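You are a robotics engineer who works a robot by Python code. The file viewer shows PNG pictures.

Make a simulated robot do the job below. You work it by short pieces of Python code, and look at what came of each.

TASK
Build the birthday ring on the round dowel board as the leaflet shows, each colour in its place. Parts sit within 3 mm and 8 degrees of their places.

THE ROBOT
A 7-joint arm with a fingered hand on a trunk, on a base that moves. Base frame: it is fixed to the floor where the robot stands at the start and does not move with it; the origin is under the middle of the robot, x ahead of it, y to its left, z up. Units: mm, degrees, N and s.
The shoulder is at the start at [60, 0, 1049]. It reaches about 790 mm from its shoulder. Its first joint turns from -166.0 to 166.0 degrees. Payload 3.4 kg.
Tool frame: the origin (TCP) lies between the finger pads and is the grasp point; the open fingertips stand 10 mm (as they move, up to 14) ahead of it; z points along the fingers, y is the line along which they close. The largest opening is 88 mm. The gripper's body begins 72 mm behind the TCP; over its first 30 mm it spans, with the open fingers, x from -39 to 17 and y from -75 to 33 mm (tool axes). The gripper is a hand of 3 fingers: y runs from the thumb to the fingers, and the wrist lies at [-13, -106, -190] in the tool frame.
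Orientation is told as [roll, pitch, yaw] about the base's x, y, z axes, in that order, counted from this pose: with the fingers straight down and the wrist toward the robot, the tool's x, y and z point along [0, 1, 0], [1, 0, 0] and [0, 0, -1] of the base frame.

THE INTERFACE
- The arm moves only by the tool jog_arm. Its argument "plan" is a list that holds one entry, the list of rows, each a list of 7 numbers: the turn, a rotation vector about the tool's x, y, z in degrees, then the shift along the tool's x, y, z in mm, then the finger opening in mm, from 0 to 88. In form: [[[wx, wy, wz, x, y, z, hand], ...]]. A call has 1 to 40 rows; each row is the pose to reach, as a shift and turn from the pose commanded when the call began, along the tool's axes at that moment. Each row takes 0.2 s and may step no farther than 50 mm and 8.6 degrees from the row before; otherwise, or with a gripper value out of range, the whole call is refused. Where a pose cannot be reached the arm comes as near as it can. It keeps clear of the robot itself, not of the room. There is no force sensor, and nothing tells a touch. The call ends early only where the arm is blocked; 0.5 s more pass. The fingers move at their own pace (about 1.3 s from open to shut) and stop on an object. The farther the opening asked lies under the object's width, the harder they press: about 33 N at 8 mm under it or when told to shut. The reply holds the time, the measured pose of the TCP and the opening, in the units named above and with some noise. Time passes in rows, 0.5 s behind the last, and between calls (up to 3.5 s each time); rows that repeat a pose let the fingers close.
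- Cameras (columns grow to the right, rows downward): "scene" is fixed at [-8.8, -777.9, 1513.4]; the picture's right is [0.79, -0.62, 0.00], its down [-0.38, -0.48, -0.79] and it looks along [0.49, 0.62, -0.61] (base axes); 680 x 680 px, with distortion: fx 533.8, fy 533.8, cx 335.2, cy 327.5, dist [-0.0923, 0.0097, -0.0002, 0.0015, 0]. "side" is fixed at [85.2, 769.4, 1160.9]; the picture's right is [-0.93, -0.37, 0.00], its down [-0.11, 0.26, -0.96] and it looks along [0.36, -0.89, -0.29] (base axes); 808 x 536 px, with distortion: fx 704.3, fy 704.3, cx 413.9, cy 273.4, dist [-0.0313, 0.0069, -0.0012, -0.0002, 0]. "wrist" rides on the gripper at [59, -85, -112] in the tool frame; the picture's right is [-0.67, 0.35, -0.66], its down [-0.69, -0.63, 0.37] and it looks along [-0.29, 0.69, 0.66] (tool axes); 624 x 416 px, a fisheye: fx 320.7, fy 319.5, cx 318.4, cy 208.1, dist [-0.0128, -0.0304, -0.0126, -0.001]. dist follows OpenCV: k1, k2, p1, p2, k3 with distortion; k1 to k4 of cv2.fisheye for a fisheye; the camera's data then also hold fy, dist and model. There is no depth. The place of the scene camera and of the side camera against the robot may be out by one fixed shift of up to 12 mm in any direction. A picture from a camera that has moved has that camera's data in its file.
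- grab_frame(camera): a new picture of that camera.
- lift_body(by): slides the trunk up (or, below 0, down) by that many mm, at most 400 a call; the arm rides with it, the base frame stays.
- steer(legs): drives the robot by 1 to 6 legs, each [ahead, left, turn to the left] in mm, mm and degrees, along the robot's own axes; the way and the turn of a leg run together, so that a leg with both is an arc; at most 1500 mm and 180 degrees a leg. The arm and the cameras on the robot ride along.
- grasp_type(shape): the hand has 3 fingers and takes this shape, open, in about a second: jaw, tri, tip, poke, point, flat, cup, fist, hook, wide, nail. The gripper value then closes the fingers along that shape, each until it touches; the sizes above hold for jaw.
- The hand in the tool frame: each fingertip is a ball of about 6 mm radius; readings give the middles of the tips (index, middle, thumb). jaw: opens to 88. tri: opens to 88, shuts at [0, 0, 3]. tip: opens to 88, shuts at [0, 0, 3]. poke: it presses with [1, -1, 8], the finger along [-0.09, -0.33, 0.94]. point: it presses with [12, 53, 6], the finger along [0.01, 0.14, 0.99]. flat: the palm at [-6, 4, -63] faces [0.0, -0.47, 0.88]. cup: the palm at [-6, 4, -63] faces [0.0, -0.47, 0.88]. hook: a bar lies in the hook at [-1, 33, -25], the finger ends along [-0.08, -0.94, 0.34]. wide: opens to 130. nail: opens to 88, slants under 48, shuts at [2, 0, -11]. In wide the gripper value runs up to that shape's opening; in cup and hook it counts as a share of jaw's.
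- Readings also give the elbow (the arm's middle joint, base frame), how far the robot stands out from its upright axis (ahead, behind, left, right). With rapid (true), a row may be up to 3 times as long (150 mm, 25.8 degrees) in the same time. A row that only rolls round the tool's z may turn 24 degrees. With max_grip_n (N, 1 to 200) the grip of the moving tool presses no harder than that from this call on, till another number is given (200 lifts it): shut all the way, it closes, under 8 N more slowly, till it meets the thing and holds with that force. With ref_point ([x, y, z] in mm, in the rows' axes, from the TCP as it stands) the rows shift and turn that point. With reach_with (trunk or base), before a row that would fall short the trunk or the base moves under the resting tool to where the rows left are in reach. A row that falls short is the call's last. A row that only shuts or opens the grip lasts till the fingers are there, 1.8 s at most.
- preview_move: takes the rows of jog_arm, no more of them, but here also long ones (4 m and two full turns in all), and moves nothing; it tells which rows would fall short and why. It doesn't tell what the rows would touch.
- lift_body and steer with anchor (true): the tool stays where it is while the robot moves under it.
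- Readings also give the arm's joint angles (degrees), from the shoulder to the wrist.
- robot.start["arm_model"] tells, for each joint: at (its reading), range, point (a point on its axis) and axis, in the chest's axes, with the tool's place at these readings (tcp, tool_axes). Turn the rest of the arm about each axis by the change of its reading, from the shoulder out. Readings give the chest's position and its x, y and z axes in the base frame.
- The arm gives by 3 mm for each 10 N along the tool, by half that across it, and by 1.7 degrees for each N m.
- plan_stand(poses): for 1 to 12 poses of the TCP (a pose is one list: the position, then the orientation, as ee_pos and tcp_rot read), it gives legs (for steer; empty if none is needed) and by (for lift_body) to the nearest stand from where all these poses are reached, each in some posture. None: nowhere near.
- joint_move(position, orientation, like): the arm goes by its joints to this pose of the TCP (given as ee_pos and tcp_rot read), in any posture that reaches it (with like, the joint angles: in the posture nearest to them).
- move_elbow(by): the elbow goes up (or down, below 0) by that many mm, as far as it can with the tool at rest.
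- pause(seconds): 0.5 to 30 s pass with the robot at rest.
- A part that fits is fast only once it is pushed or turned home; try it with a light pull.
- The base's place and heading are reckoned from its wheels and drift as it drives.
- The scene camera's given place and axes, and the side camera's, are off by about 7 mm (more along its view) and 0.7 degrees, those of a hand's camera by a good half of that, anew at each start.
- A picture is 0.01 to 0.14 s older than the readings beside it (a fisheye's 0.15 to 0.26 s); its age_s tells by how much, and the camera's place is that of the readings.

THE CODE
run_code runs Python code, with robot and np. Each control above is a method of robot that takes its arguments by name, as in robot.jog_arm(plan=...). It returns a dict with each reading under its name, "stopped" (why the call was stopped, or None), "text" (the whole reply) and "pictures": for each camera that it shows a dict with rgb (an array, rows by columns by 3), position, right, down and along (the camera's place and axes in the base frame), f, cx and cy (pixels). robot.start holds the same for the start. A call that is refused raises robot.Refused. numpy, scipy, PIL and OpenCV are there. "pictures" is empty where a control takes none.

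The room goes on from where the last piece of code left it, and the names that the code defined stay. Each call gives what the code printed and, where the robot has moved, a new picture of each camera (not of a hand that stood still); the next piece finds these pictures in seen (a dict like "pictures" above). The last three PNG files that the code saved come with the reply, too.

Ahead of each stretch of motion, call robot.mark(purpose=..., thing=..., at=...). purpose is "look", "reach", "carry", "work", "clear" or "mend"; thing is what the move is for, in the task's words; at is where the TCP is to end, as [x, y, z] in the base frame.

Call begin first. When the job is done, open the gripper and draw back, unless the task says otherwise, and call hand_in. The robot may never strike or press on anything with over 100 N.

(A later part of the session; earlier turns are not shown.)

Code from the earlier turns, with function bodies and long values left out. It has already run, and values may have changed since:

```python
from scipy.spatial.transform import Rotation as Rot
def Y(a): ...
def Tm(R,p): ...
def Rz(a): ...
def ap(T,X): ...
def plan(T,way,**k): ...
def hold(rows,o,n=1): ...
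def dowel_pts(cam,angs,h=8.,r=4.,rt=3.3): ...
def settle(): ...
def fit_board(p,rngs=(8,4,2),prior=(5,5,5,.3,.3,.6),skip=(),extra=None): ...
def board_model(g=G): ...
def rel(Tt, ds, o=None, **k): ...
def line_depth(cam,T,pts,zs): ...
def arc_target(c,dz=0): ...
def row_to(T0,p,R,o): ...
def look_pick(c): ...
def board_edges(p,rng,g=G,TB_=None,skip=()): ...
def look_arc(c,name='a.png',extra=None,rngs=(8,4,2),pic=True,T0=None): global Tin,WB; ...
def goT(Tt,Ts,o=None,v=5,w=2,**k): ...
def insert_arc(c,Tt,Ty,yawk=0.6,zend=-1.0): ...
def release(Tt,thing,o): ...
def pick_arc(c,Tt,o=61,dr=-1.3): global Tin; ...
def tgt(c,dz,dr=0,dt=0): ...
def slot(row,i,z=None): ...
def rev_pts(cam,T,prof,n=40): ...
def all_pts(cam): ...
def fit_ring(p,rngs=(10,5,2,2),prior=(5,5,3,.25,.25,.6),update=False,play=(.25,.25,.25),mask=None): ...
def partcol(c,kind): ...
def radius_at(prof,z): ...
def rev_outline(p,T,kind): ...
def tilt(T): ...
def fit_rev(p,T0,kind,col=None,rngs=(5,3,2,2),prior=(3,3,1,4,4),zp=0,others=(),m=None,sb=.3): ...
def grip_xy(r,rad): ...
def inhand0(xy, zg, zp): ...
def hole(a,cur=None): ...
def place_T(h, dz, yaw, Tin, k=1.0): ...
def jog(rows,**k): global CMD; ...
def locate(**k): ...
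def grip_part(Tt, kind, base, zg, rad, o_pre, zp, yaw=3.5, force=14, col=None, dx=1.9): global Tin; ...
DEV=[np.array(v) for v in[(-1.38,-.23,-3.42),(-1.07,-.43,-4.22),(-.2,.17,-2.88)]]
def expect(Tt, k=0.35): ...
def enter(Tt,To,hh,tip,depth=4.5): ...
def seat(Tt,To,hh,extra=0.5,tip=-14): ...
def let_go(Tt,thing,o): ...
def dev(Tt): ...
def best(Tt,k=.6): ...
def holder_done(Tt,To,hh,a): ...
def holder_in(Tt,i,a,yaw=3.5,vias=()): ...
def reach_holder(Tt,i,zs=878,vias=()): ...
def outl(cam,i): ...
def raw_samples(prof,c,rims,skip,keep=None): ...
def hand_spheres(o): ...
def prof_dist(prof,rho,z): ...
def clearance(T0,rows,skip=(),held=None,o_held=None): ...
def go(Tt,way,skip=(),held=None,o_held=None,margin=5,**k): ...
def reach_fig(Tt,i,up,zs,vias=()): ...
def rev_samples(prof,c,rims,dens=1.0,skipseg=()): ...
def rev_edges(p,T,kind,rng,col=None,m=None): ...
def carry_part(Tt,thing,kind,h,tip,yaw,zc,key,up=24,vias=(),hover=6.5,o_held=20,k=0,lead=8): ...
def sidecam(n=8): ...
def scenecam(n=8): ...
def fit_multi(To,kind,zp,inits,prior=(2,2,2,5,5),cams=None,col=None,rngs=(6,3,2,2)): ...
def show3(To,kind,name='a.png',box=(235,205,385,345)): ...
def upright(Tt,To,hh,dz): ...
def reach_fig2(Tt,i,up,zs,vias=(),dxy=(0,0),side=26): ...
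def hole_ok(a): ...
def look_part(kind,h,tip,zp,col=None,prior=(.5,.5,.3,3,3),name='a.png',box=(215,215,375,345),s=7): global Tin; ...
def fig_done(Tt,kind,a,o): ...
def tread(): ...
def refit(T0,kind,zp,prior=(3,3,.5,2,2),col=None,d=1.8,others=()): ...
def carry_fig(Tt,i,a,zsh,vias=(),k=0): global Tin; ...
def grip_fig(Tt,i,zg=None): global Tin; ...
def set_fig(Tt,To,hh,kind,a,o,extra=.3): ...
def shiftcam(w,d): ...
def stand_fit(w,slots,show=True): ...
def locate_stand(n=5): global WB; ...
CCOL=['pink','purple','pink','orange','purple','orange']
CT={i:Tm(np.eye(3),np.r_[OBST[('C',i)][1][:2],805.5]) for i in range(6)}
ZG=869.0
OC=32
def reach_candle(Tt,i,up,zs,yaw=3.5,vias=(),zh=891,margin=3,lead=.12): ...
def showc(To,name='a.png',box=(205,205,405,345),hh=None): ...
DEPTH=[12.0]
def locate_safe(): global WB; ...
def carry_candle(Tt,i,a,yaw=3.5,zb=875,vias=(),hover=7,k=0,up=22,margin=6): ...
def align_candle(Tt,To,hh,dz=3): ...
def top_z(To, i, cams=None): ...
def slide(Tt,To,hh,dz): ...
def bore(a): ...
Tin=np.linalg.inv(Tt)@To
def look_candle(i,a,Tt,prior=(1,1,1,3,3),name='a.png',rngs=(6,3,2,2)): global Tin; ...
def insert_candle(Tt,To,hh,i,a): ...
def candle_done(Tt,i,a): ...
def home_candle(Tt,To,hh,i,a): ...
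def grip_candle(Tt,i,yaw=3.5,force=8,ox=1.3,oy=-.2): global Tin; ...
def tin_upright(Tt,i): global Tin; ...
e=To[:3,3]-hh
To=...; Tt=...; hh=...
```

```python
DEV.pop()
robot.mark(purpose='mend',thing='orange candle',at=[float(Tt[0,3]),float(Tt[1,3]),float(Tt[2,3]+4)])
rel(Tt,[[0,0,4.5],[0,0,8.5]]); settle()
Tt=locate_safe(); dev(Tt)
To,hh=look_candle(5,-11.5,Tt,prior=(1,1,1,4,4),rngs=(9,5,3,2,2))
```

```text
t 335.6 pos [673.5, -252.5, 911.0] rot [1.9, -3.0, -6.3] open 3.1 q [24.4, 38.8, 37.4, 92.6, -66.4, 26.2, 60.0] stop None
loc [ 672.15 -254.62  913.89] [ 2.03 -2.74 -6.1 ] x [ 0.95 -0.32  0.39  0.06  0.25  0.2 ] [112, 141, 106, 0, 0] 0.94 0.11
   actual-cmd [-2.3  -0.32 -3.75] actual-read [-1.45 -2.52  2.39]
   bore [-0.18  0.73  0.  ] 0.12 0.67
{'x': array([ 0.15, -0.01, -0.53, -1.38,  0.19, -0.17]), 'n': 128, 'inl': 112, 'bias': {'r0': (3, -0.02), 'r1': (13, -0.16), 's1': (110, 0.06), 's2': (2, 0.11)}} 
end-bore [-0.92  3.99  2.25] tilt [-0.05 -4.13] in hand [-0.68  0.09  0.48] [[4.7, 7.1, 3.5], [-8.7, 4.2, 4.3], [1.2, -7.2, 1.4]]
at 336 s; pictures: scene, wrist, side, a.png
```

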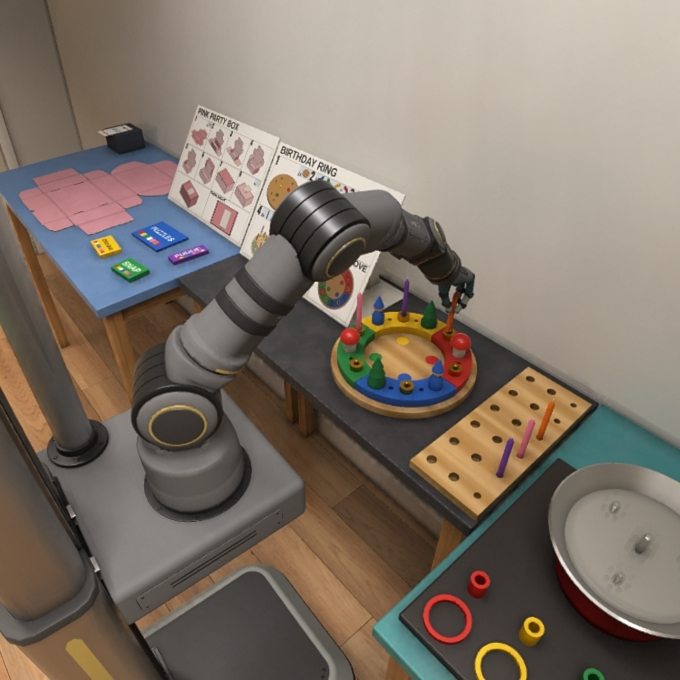

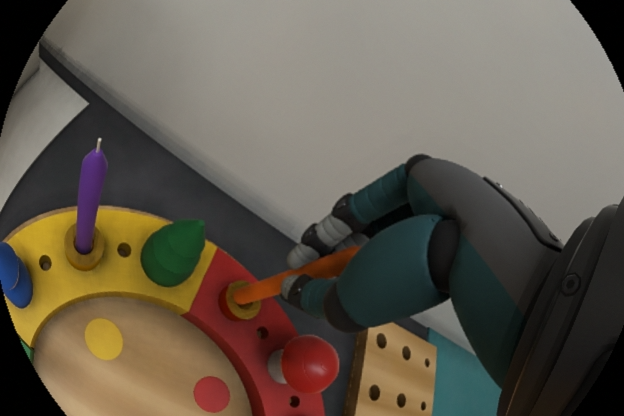

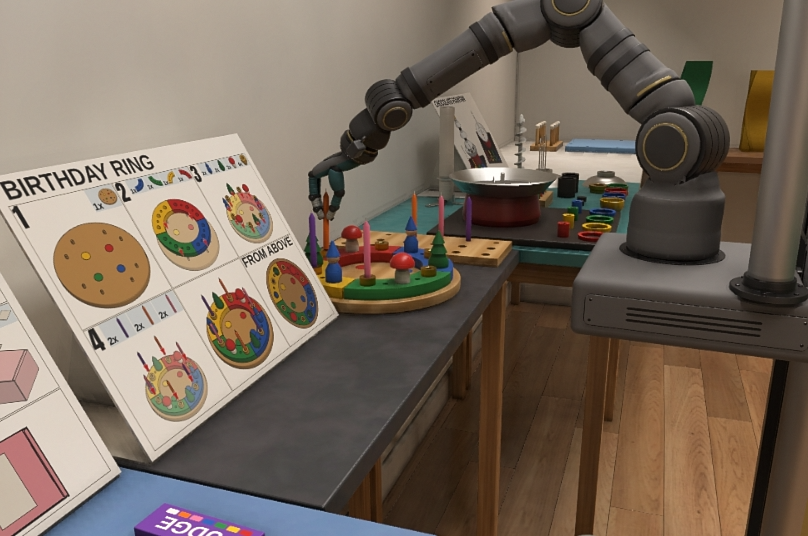

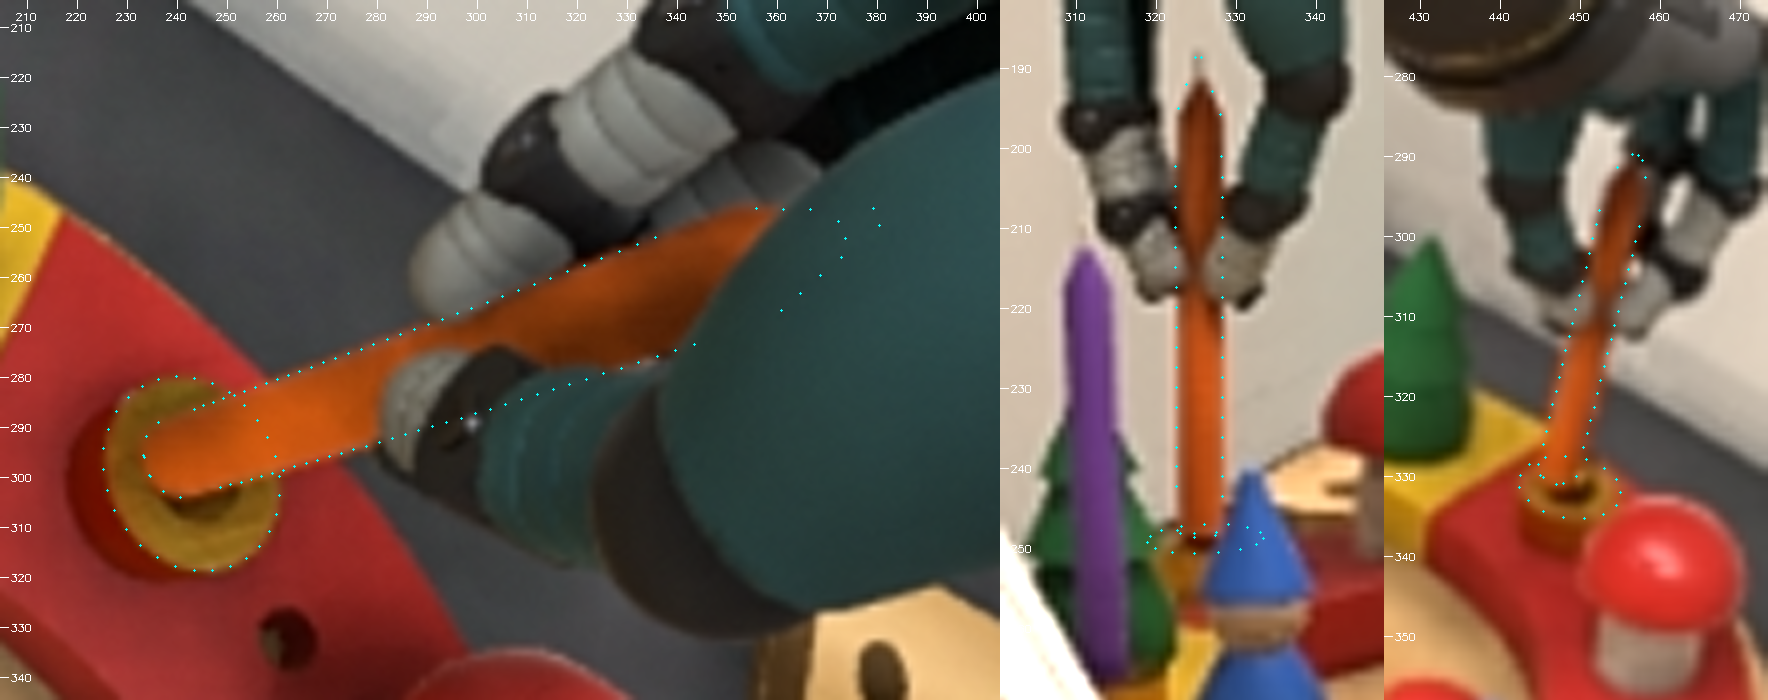

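```python
Tt=align_candle(Tt,To,hh,2.8)
To,hh=look_candle(5,-11.5,Tt,prior=(1,1,.5,3,3),name='b.png')
```

```text
t 337.3 pos [674.8, -251.2, 911.5] rot [-2.4, -3.2, -5.9] open 2.1 q [21.0, 38.8, 35.4, 91.5, -68.8, 29.5, 61.1] stop None
loc [ 672.99 -254.34  913.8 ] [-2.22 -2.81 -5.84] x [ 0.59 -0.94  0.3   0.22  0.37  0.07] [111, 134, 109, 0, 0] 0.97 0.11
   actual-cmd [-2.26 -0.39 -4.26] actual-read [-1.81 -3.14  2.3 ]
   bore [-0.11  0.72  0.  ] 0.11 0.65
{'x': array([-0.27,  0.08, -0.01, -1.83, -2.5 , -0.09]), 'n': 115, 'inl': 99, 'bias': {'r0': (1, -0.21), 'r1': (13, -0.41), 's1': (100, 0.05), 's2': (1, 0.49)}} 
end-bore [ 1.8  -2.02  2.13] tilt [-2.17  1.93] in hand [-0.63 -0.19  0.47] [[4.7, 7.1, 3.5], [-8.4, 3.8, 4.1], [0.8, -9.7, 1.9]]
at 338 s; pictures: scene, wrist, side, b.png
```

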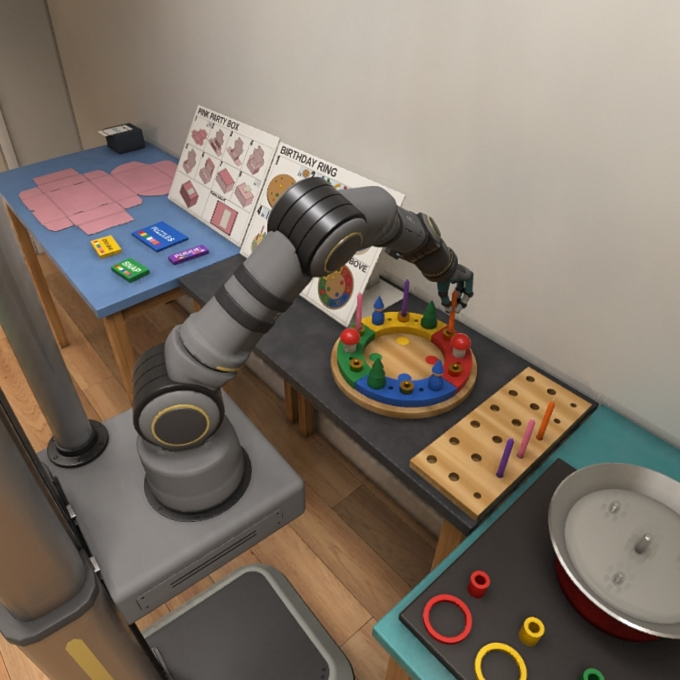

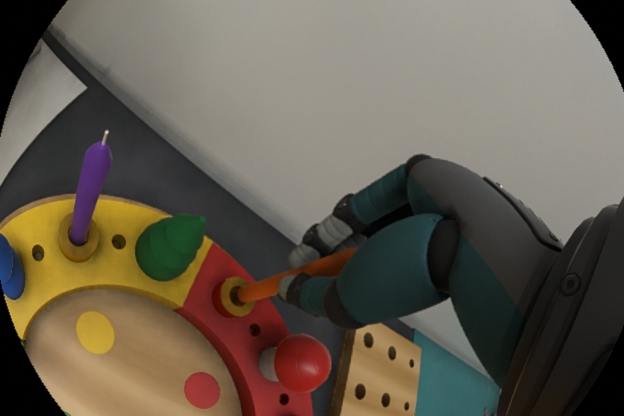

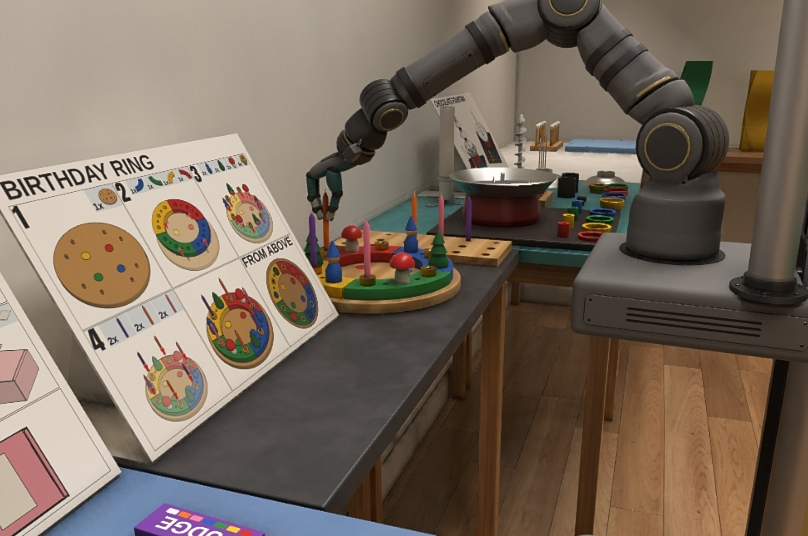

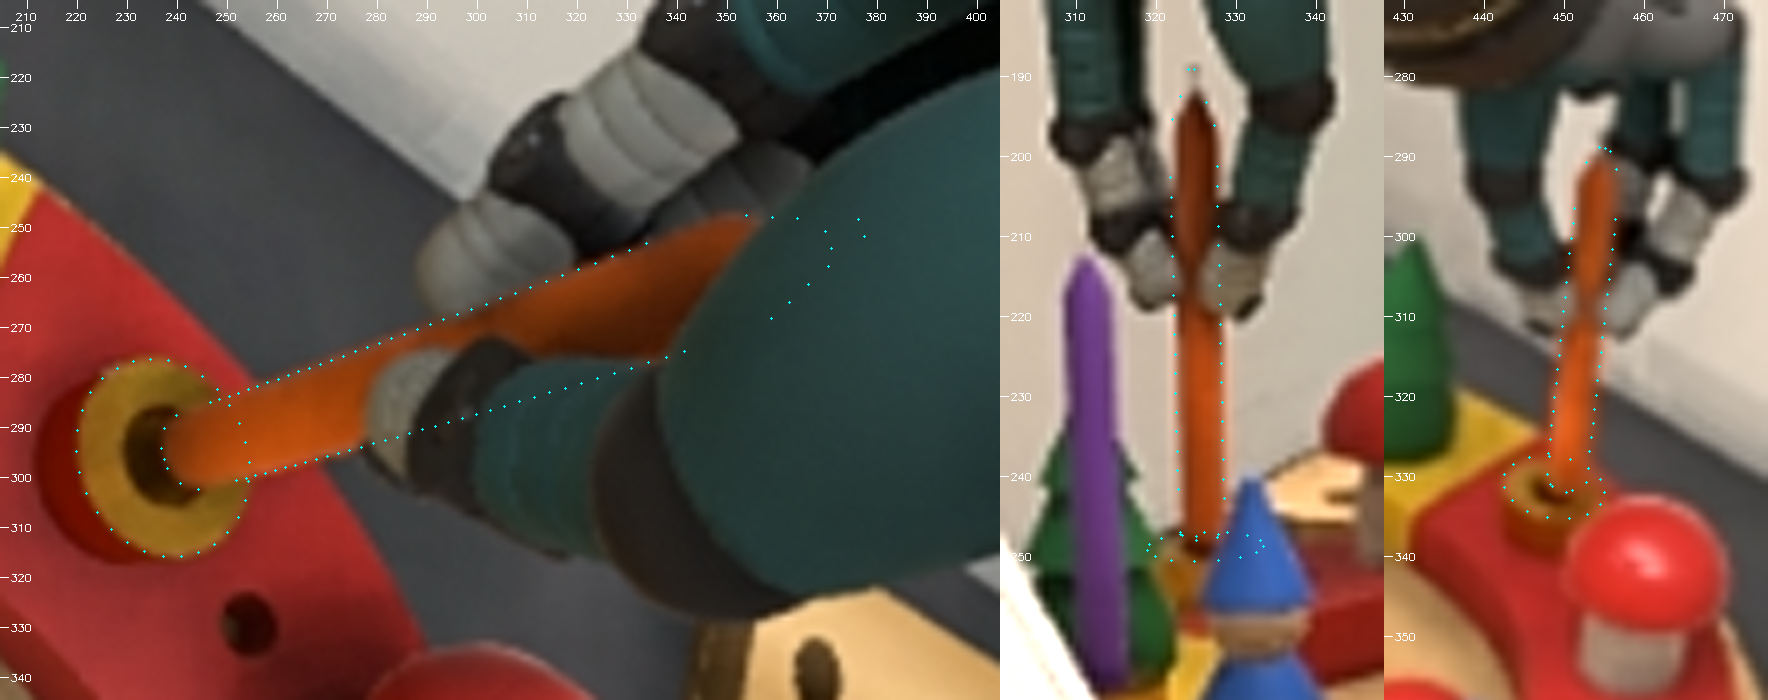

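```python
robot.mark(purpose='carry',thing='orange candle',at=[float(hh[0]),float(hh[1]+1),float(Tt[2,3]-2-DEPTH[0])])
e=To[:3,3]-hh+expect(Tt); d=-e*[1,1,0]; z=-e[2]-4
rel(Tt,[d*.95+[0,0,min(0,1.8-e[2])],d+[0,0,min(0,.6-e[2])],d+[0,0,z*.6+(-e[2])*.4],d+[0,0,z]]); settle()
Tt=locate_safe()
To,hh=look_candle(5,-11.5,Tt,prior=(1,1,1,4,4),rngs=(8,4,2,2))
```

```text
t 338.9 pos [673.1, -250.4, 907.1] rot [-2.3, -3.1, -5.9] open 2.4 q [21.5, 39.3, 36.3, 92.1, -71.2, 29.6, 63.3] stop None
loc [ 671.04 -253.15  907.71] [-2.21 -2.86 -5.86] x [ 0.44 -0.25 -0.99  0.11  0.23  0.05] [112, 140, 120, 0, 0] 0.92 0.11
   actual-cmd [-2.33 -1.17 -3.89] actual-read [-1.96 -2.45  1.01]
   bore [-0.13  0.68  0.  ] 0.13 0.67
{'x': array([ 0.02, -0.37, -0.33,  1.35,  0.79, -0.06]), 'n': 106, 'inl': 89, 'bias': {'s1': (105, 0.02), 's2': (1, -0.01)}} 
end-bore [-0.88  0.25 -4.36] tilt [-1.43  0.58] in hand [-0.99 -0.15  0.82] [[4.7, 7.1, 3.5], [-10.4, 3.8, 4.1], [0.8, -9.7, 1.9]]
at 339 s; pictures: scene, wrist, side, a.png
```

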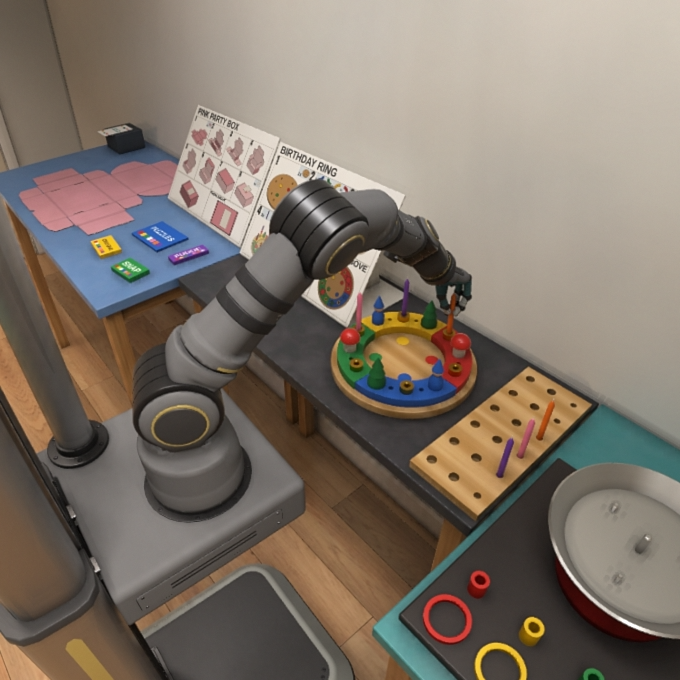

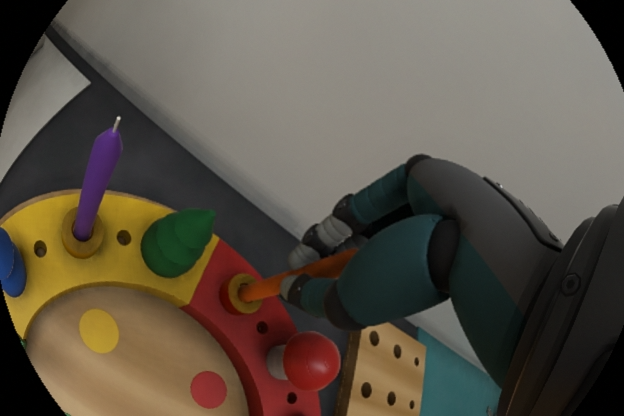

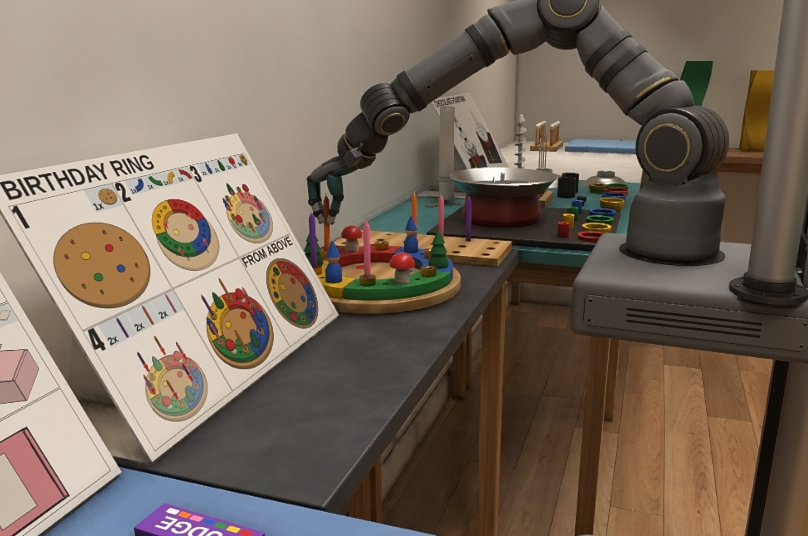

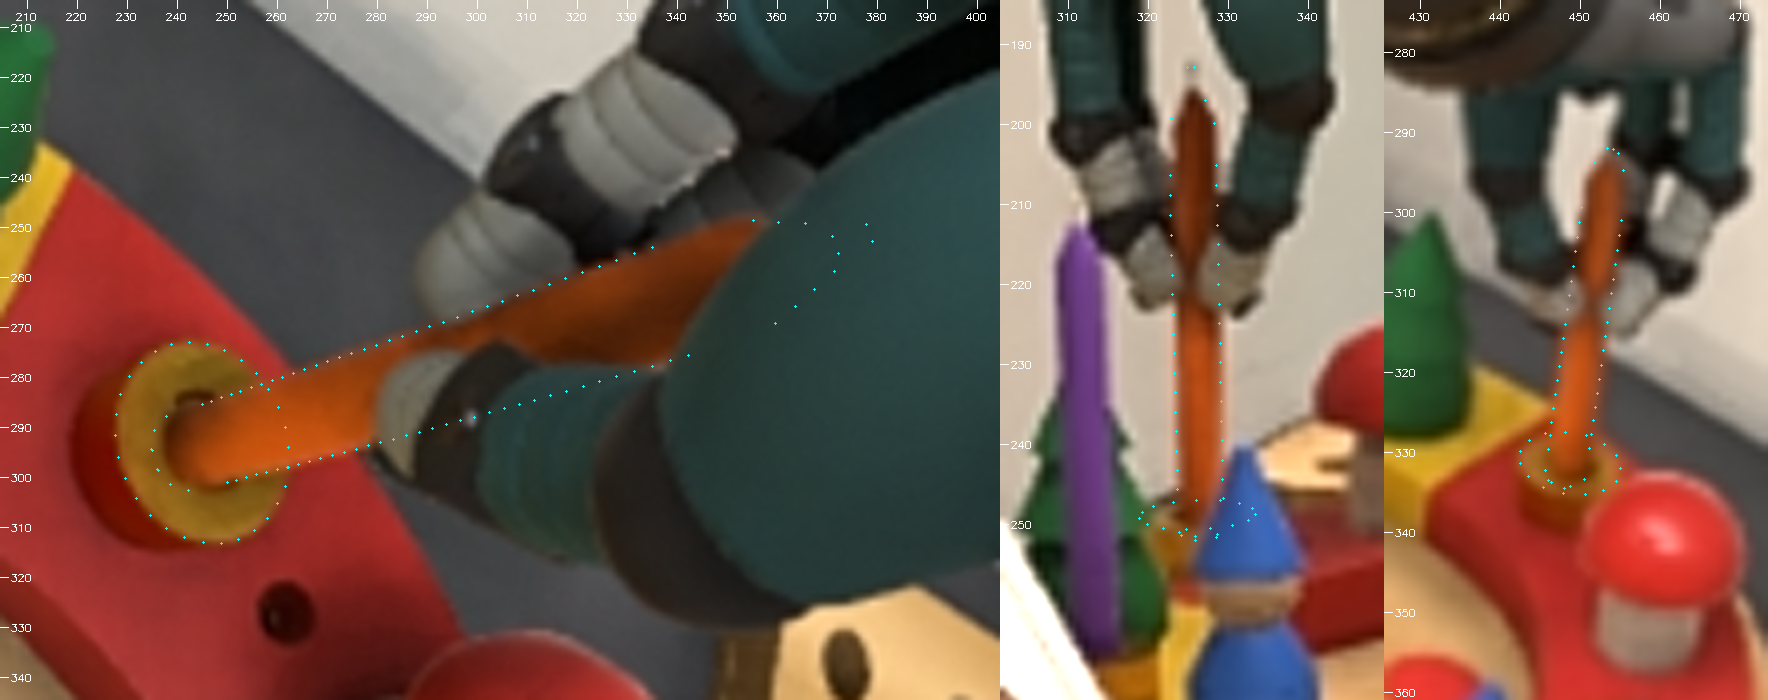

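```python
dev(Tt)
Tt=home_candle(Tt,To,hh,5,-11.5)
```

```text
t 340.4 pos [675.3, -251.8, 897.3] rot [-2.3, -3.1, -5.9] open 1.3 q [20.7, 40.5, 35.1, 91.6, -72.4, 28.8, 64.3] stop None
loc [ 673.71 -254.61  899.17] [-2.24 -2.81 -5.83] x [ 0.91 -0.41 -0.13  0.09  0.28  0.07] [106, 133, 111, 0, 0] 0.92 0.1
   actual-cmd [-1.98 -1.49 -4.48] actual-read [-1.49 -2.61  1.87]
t 342.4 pos [675.3, -252.1, 897.0] rot [-2.3, -3.1, -5.9] open 31.7 q [20.7, 40.5, 35.0, 91.6, -72.5, 28.7, 64.3] stop None
loc [ 673.79 -254.71  898.79] [-2.25 -2.76 -5.86] x [ 0.89 -0.41 -0.21  0.09  0.33  0.04] [108, 133, 90, 0, 0] 0.93 0.1
   actual-cmd [-1.89 -1.58 -4.86] actual-read [-1.51 -2.61  1.79]
   bore [-0.09  0.69  0.  ] 0.13 0.65
standing [-0.12  0.1  -0.  ] [-0.39  0.6 ] {'x': array([-0.16,  0.17, -0.  , -0.6 , -0.39, -0.14]), 'n': 139, 'inl': 130, 'bias': {'s1': (134, 0.03), 's2': (5, -0.21)}}
at 342 s; pictures: scene, wrist, side, c.png
```

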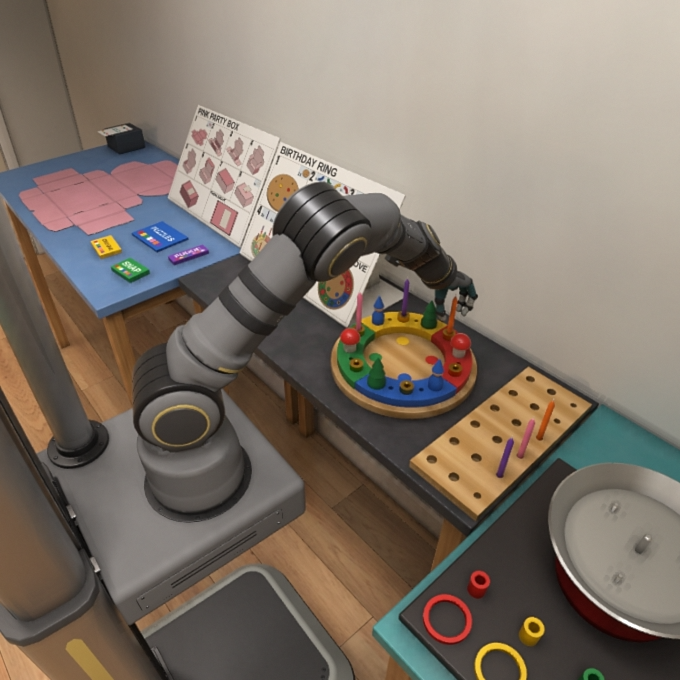

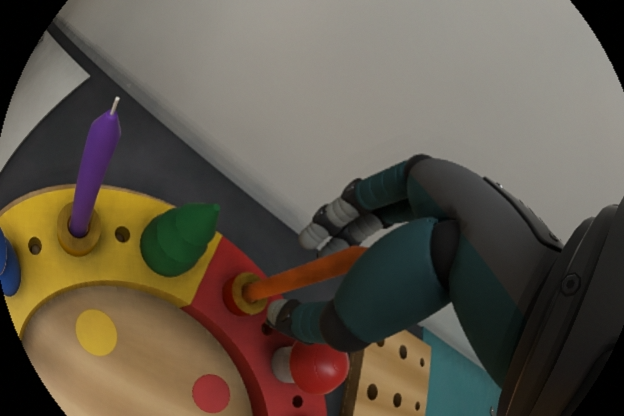

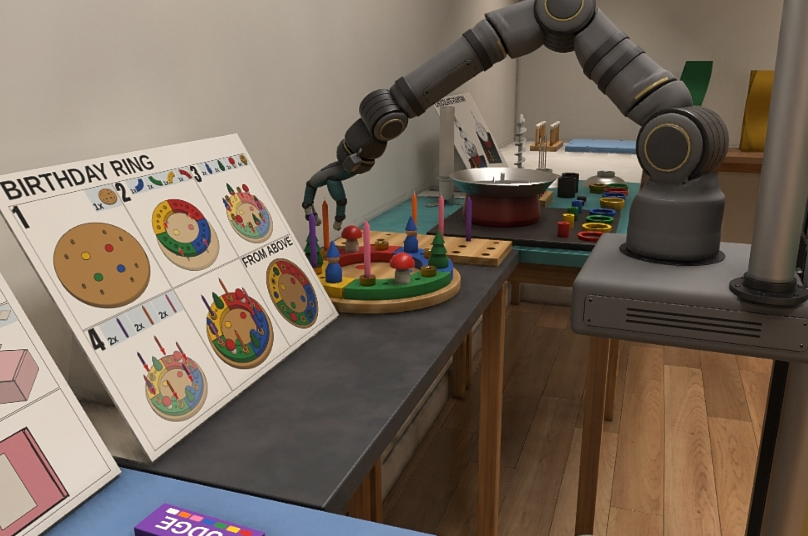

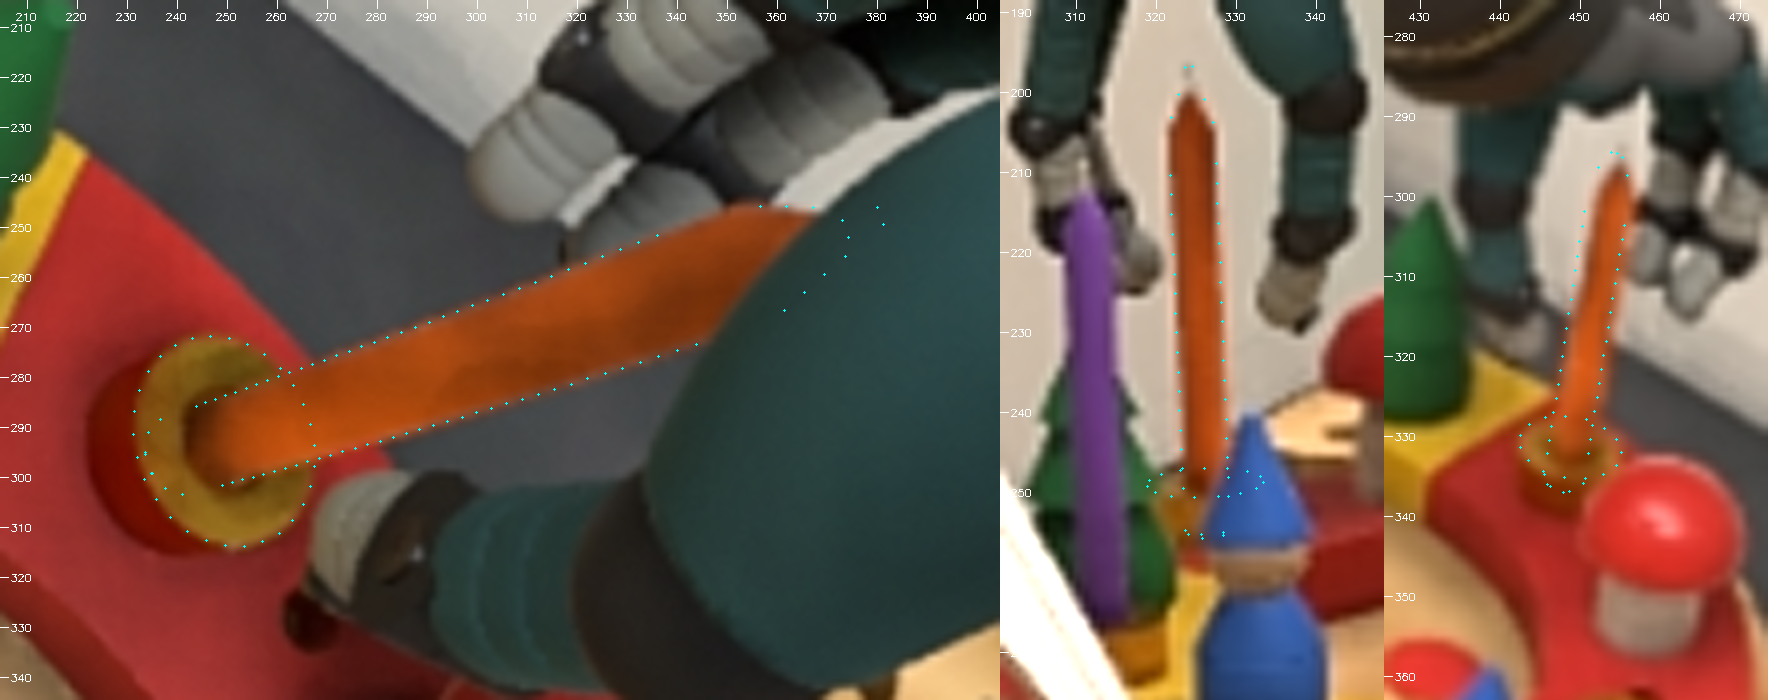

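```python
Tt=reach_candle(Tt,3,16,916,vias=[(640,-410,918)])
```

```text
clear [(8.9, ('K', -11.5)), (10.1, ('C', 3)), (19.9, ('C', 2))] 11
t 345.7 pos [621.4, -514.0, 888.9] rot [0.0, -0.4, 3.6] open 32.2 q [72.0, 58.9, 62.3, 85.4, -49.5, 32.0, -7.4] stop None
   stand fit [ 0.11 -1.16 -0.11] 10 0.3105965067578538
loc(stand) [ 619.21 -517.36  890.79] [ 0.  -0.4  3.7] actual-cmd [-0.92  0.67 -4.69]
{'x': array([-0.42, -0.26, -0.02, -0.11, -0.02,  0.05]), 'n': 150, 'inl': 134, 'bias': {'s1': (136, -0.02), 's2': (14, -0.05)}}
at 346 s; pictures: scene, wrist, side, a.png
```

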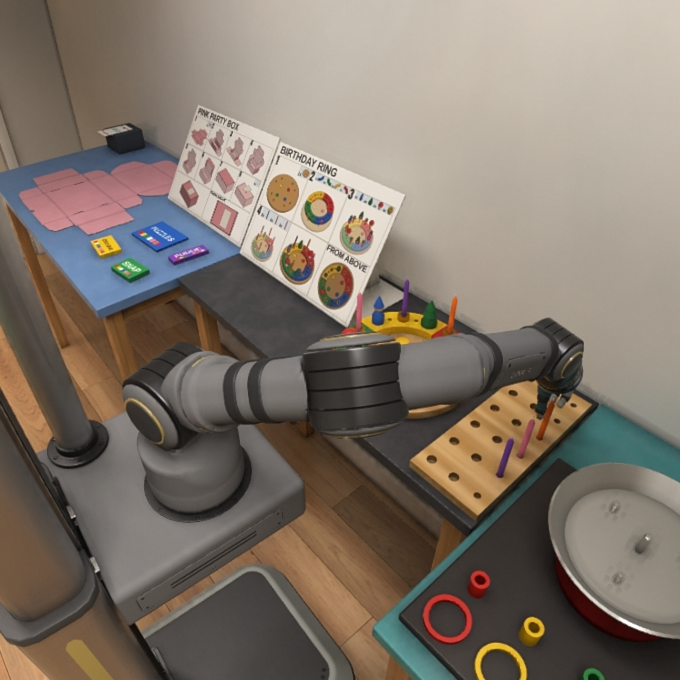

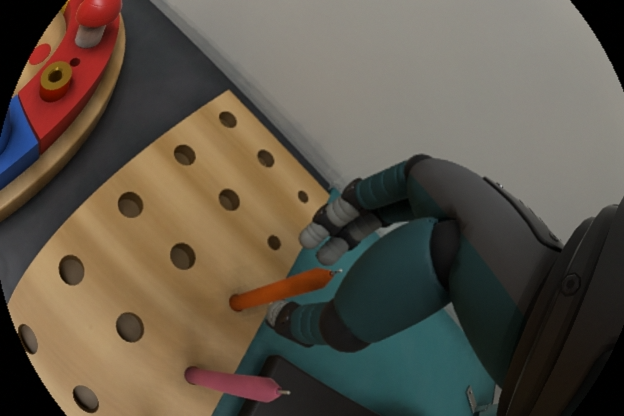

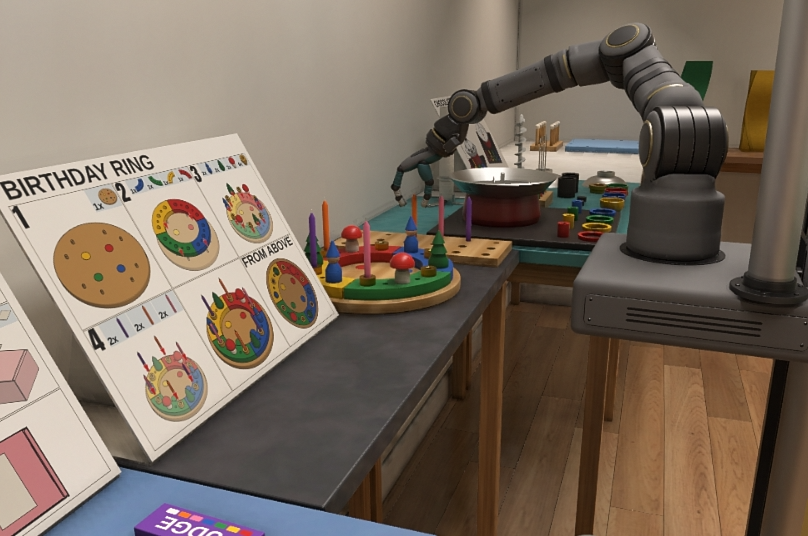

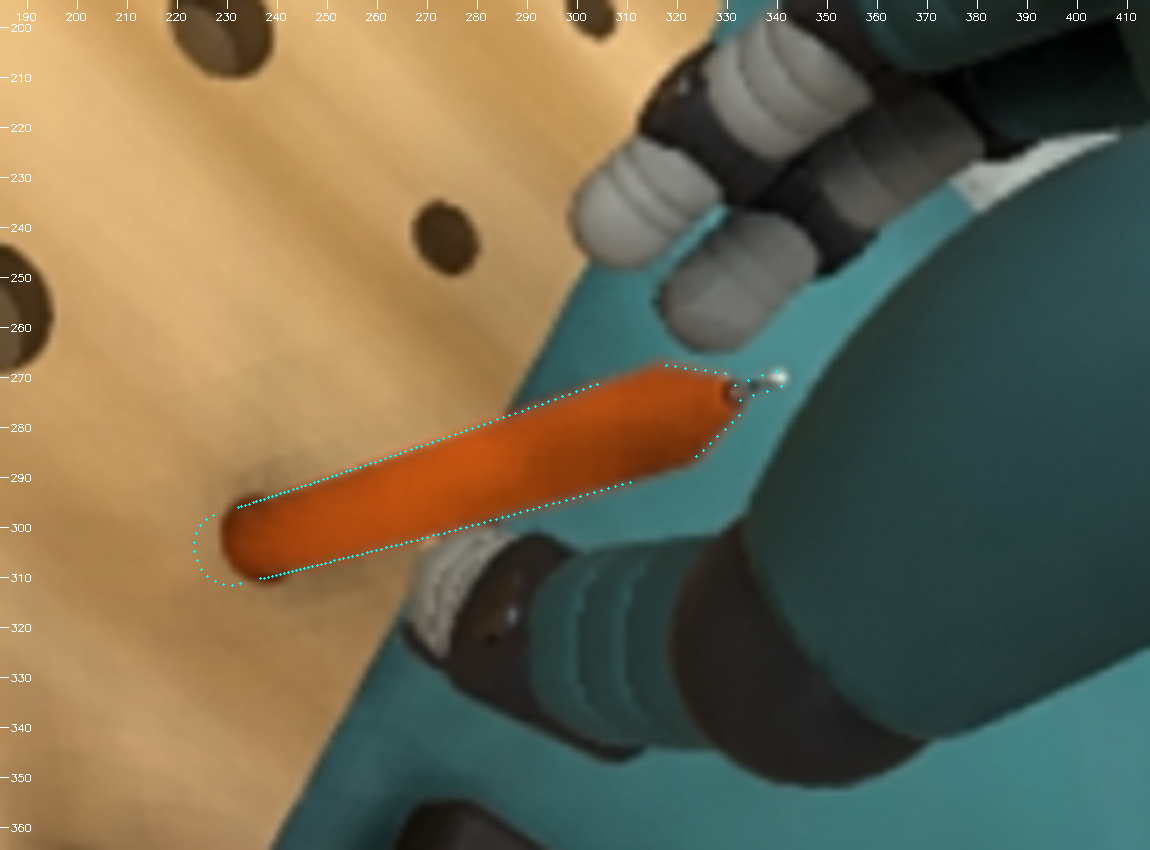

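```python
Tt=grip_candle(Tt,3,ox=1.9,oy=-.1)
```

```text
clear [(17.0, ('C', 2)), (62.5, ('C', 1)), (129.9, ('P', -101.5))]
t 348.7 pos [619.4, -516.0, 869.2] rot [-0.4, -0.1, 3.3] open 4.1 q [71.1, 59.6, 59.4, 86.5, -50.7, 29.0, -6.2] stop None
   stand fit [-0.85 -0.69 -1.26] 9 0.30506573171322215
loc(stand) [ 616.15 -518.89  869.94] [-0.4 -0.1  3.3] actual-cmd [-2.35  0.02 -3.25]
grip [[4.9, 6.0, 3.0], [-8.6, 5.5, 2.6], [0.0, -9.2, 2.2]] {'x': array([-0.2 , -0.07,  0.  ,  1.05, -1.16,  0.18]), 'n': 96, 'inl': 75, 'bias': {'s1': (96, -0.03)}} in hand [-2.7  -0.32  2.09] tilt [-1.18 -0.94]
at 349 s; pictures: scene, wrist, side, a.png
```

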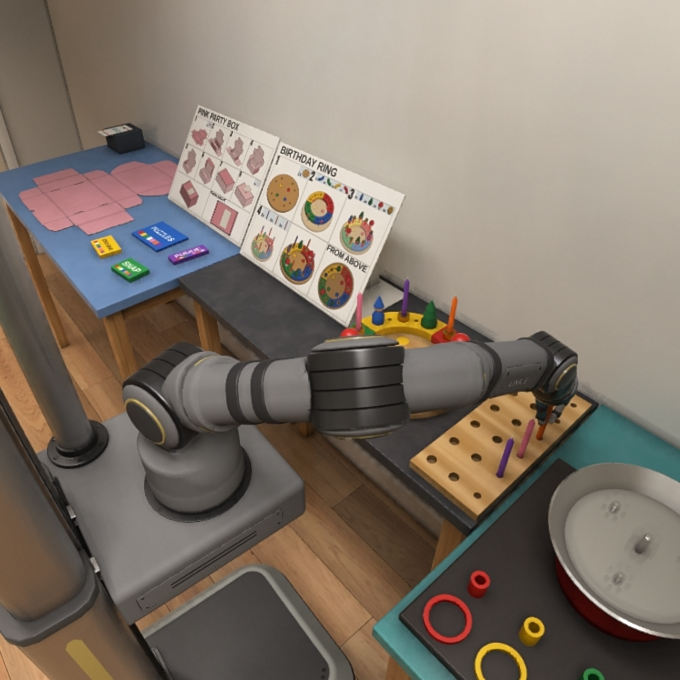

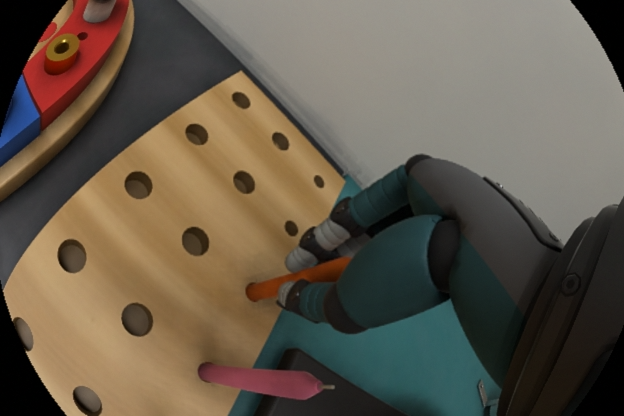

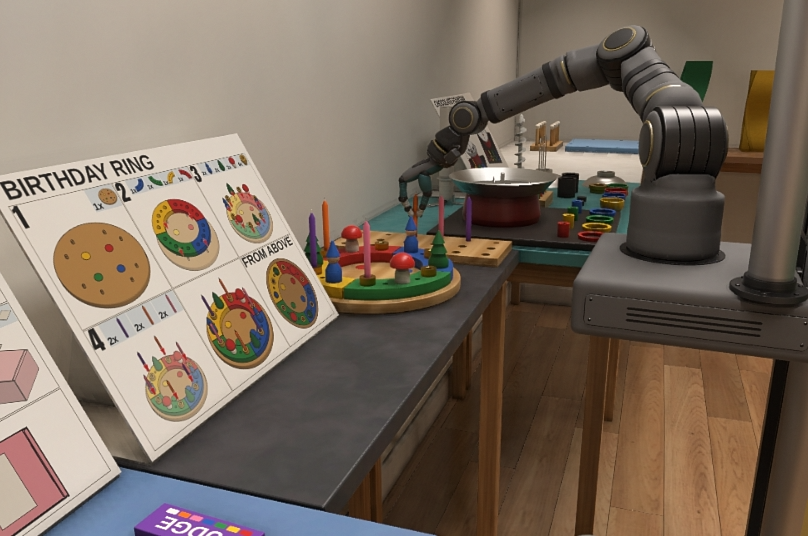

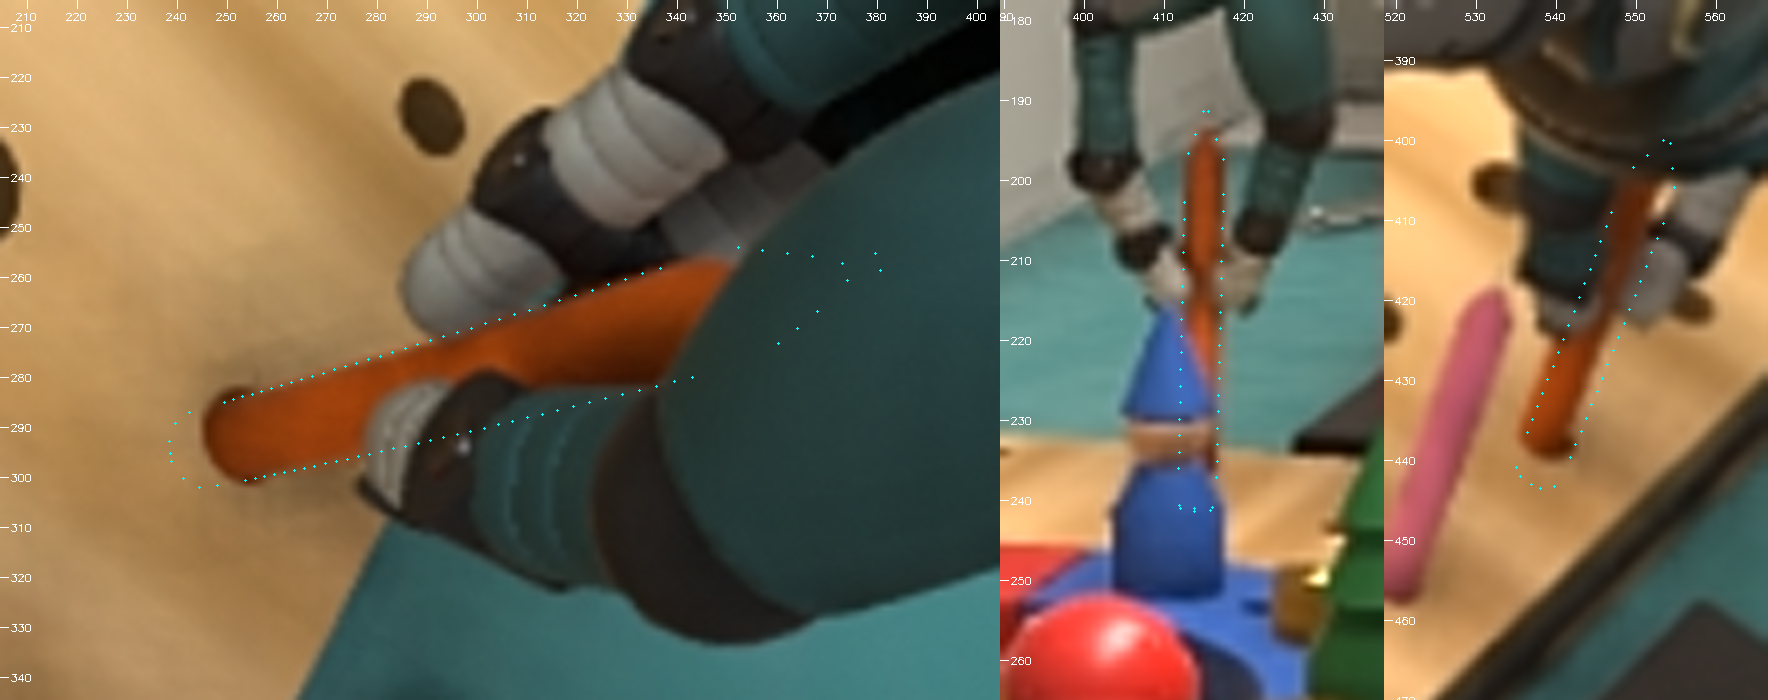

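```python
def tin_expected(Tt,i,tx=2.0,ty=-.5):
    global Tin
    g=ap(Tt,ap(Tin,[0,0,58]))[0]; R=Rot.from_rotvec([-ty,tx,0],degrees=True).as_matrix()
    Tin=np.linalg.inv(Tt)@Tm(R,g-R@[0,0,58])
tin_expected(Tt,3,1.6,-.3)
Tt=carry_candle(Tt,3,168.5,zb=890,vias=[(545,-372,912),(497,-272,909),(478,-234,880)],hover=5.5,k=1)
To,hh=look_candle(3,168.5,Tt,prior=(1.2,1.2,1,4,4),rngs=(9,5,3,2,2))
```

```text
clear [(12.0, ('P', -161.5)), (16.8, ('P', -101.5)), (19.8, ('C', 2))] 16
t 353.0 pos [468.2, -210.2, 918.6] rot [-0.3, -1.9, 3.5] open 4.5 q [118.9, 5.3, 134.2, 141.2, -70.0, 11.8, 76.8] stop None
loc [ 466.39 -212.38  919.91] [-0.4  -1.87  3.6 ] x [ 0.59  0.02 -0.69 -0.1   0.02  0.1 ] [180, 113, 34, 111, 115] 0.86 0.17
   actual-cmd [-3.06 -1.05 -4.07] actual-read [-1.81 -2.18  1.31]
   bore [-0.05 -0.29  0.  ] 0.1 0.85
{'x': array([ 0.86, -0.32,  0.29,  3.13, -0.11, -0.06]), 'n': 121, 'inl': 100, 'bias': {'r0': (3, 0.72), 'r1': (14, 0.33), 's1': (104, -0.04)}} 
end-bore [-0.14  2.42  6.93] tilt [-0.28 -3.53] in hand [-3.06  0.62  1.83] [[5.2, 4.9, 3.9], [-8.6, 5.5, 2.6], [0.0, -9.2, 2.2]]
at 353 s; pictures: scene, wrist, side, a.png
```

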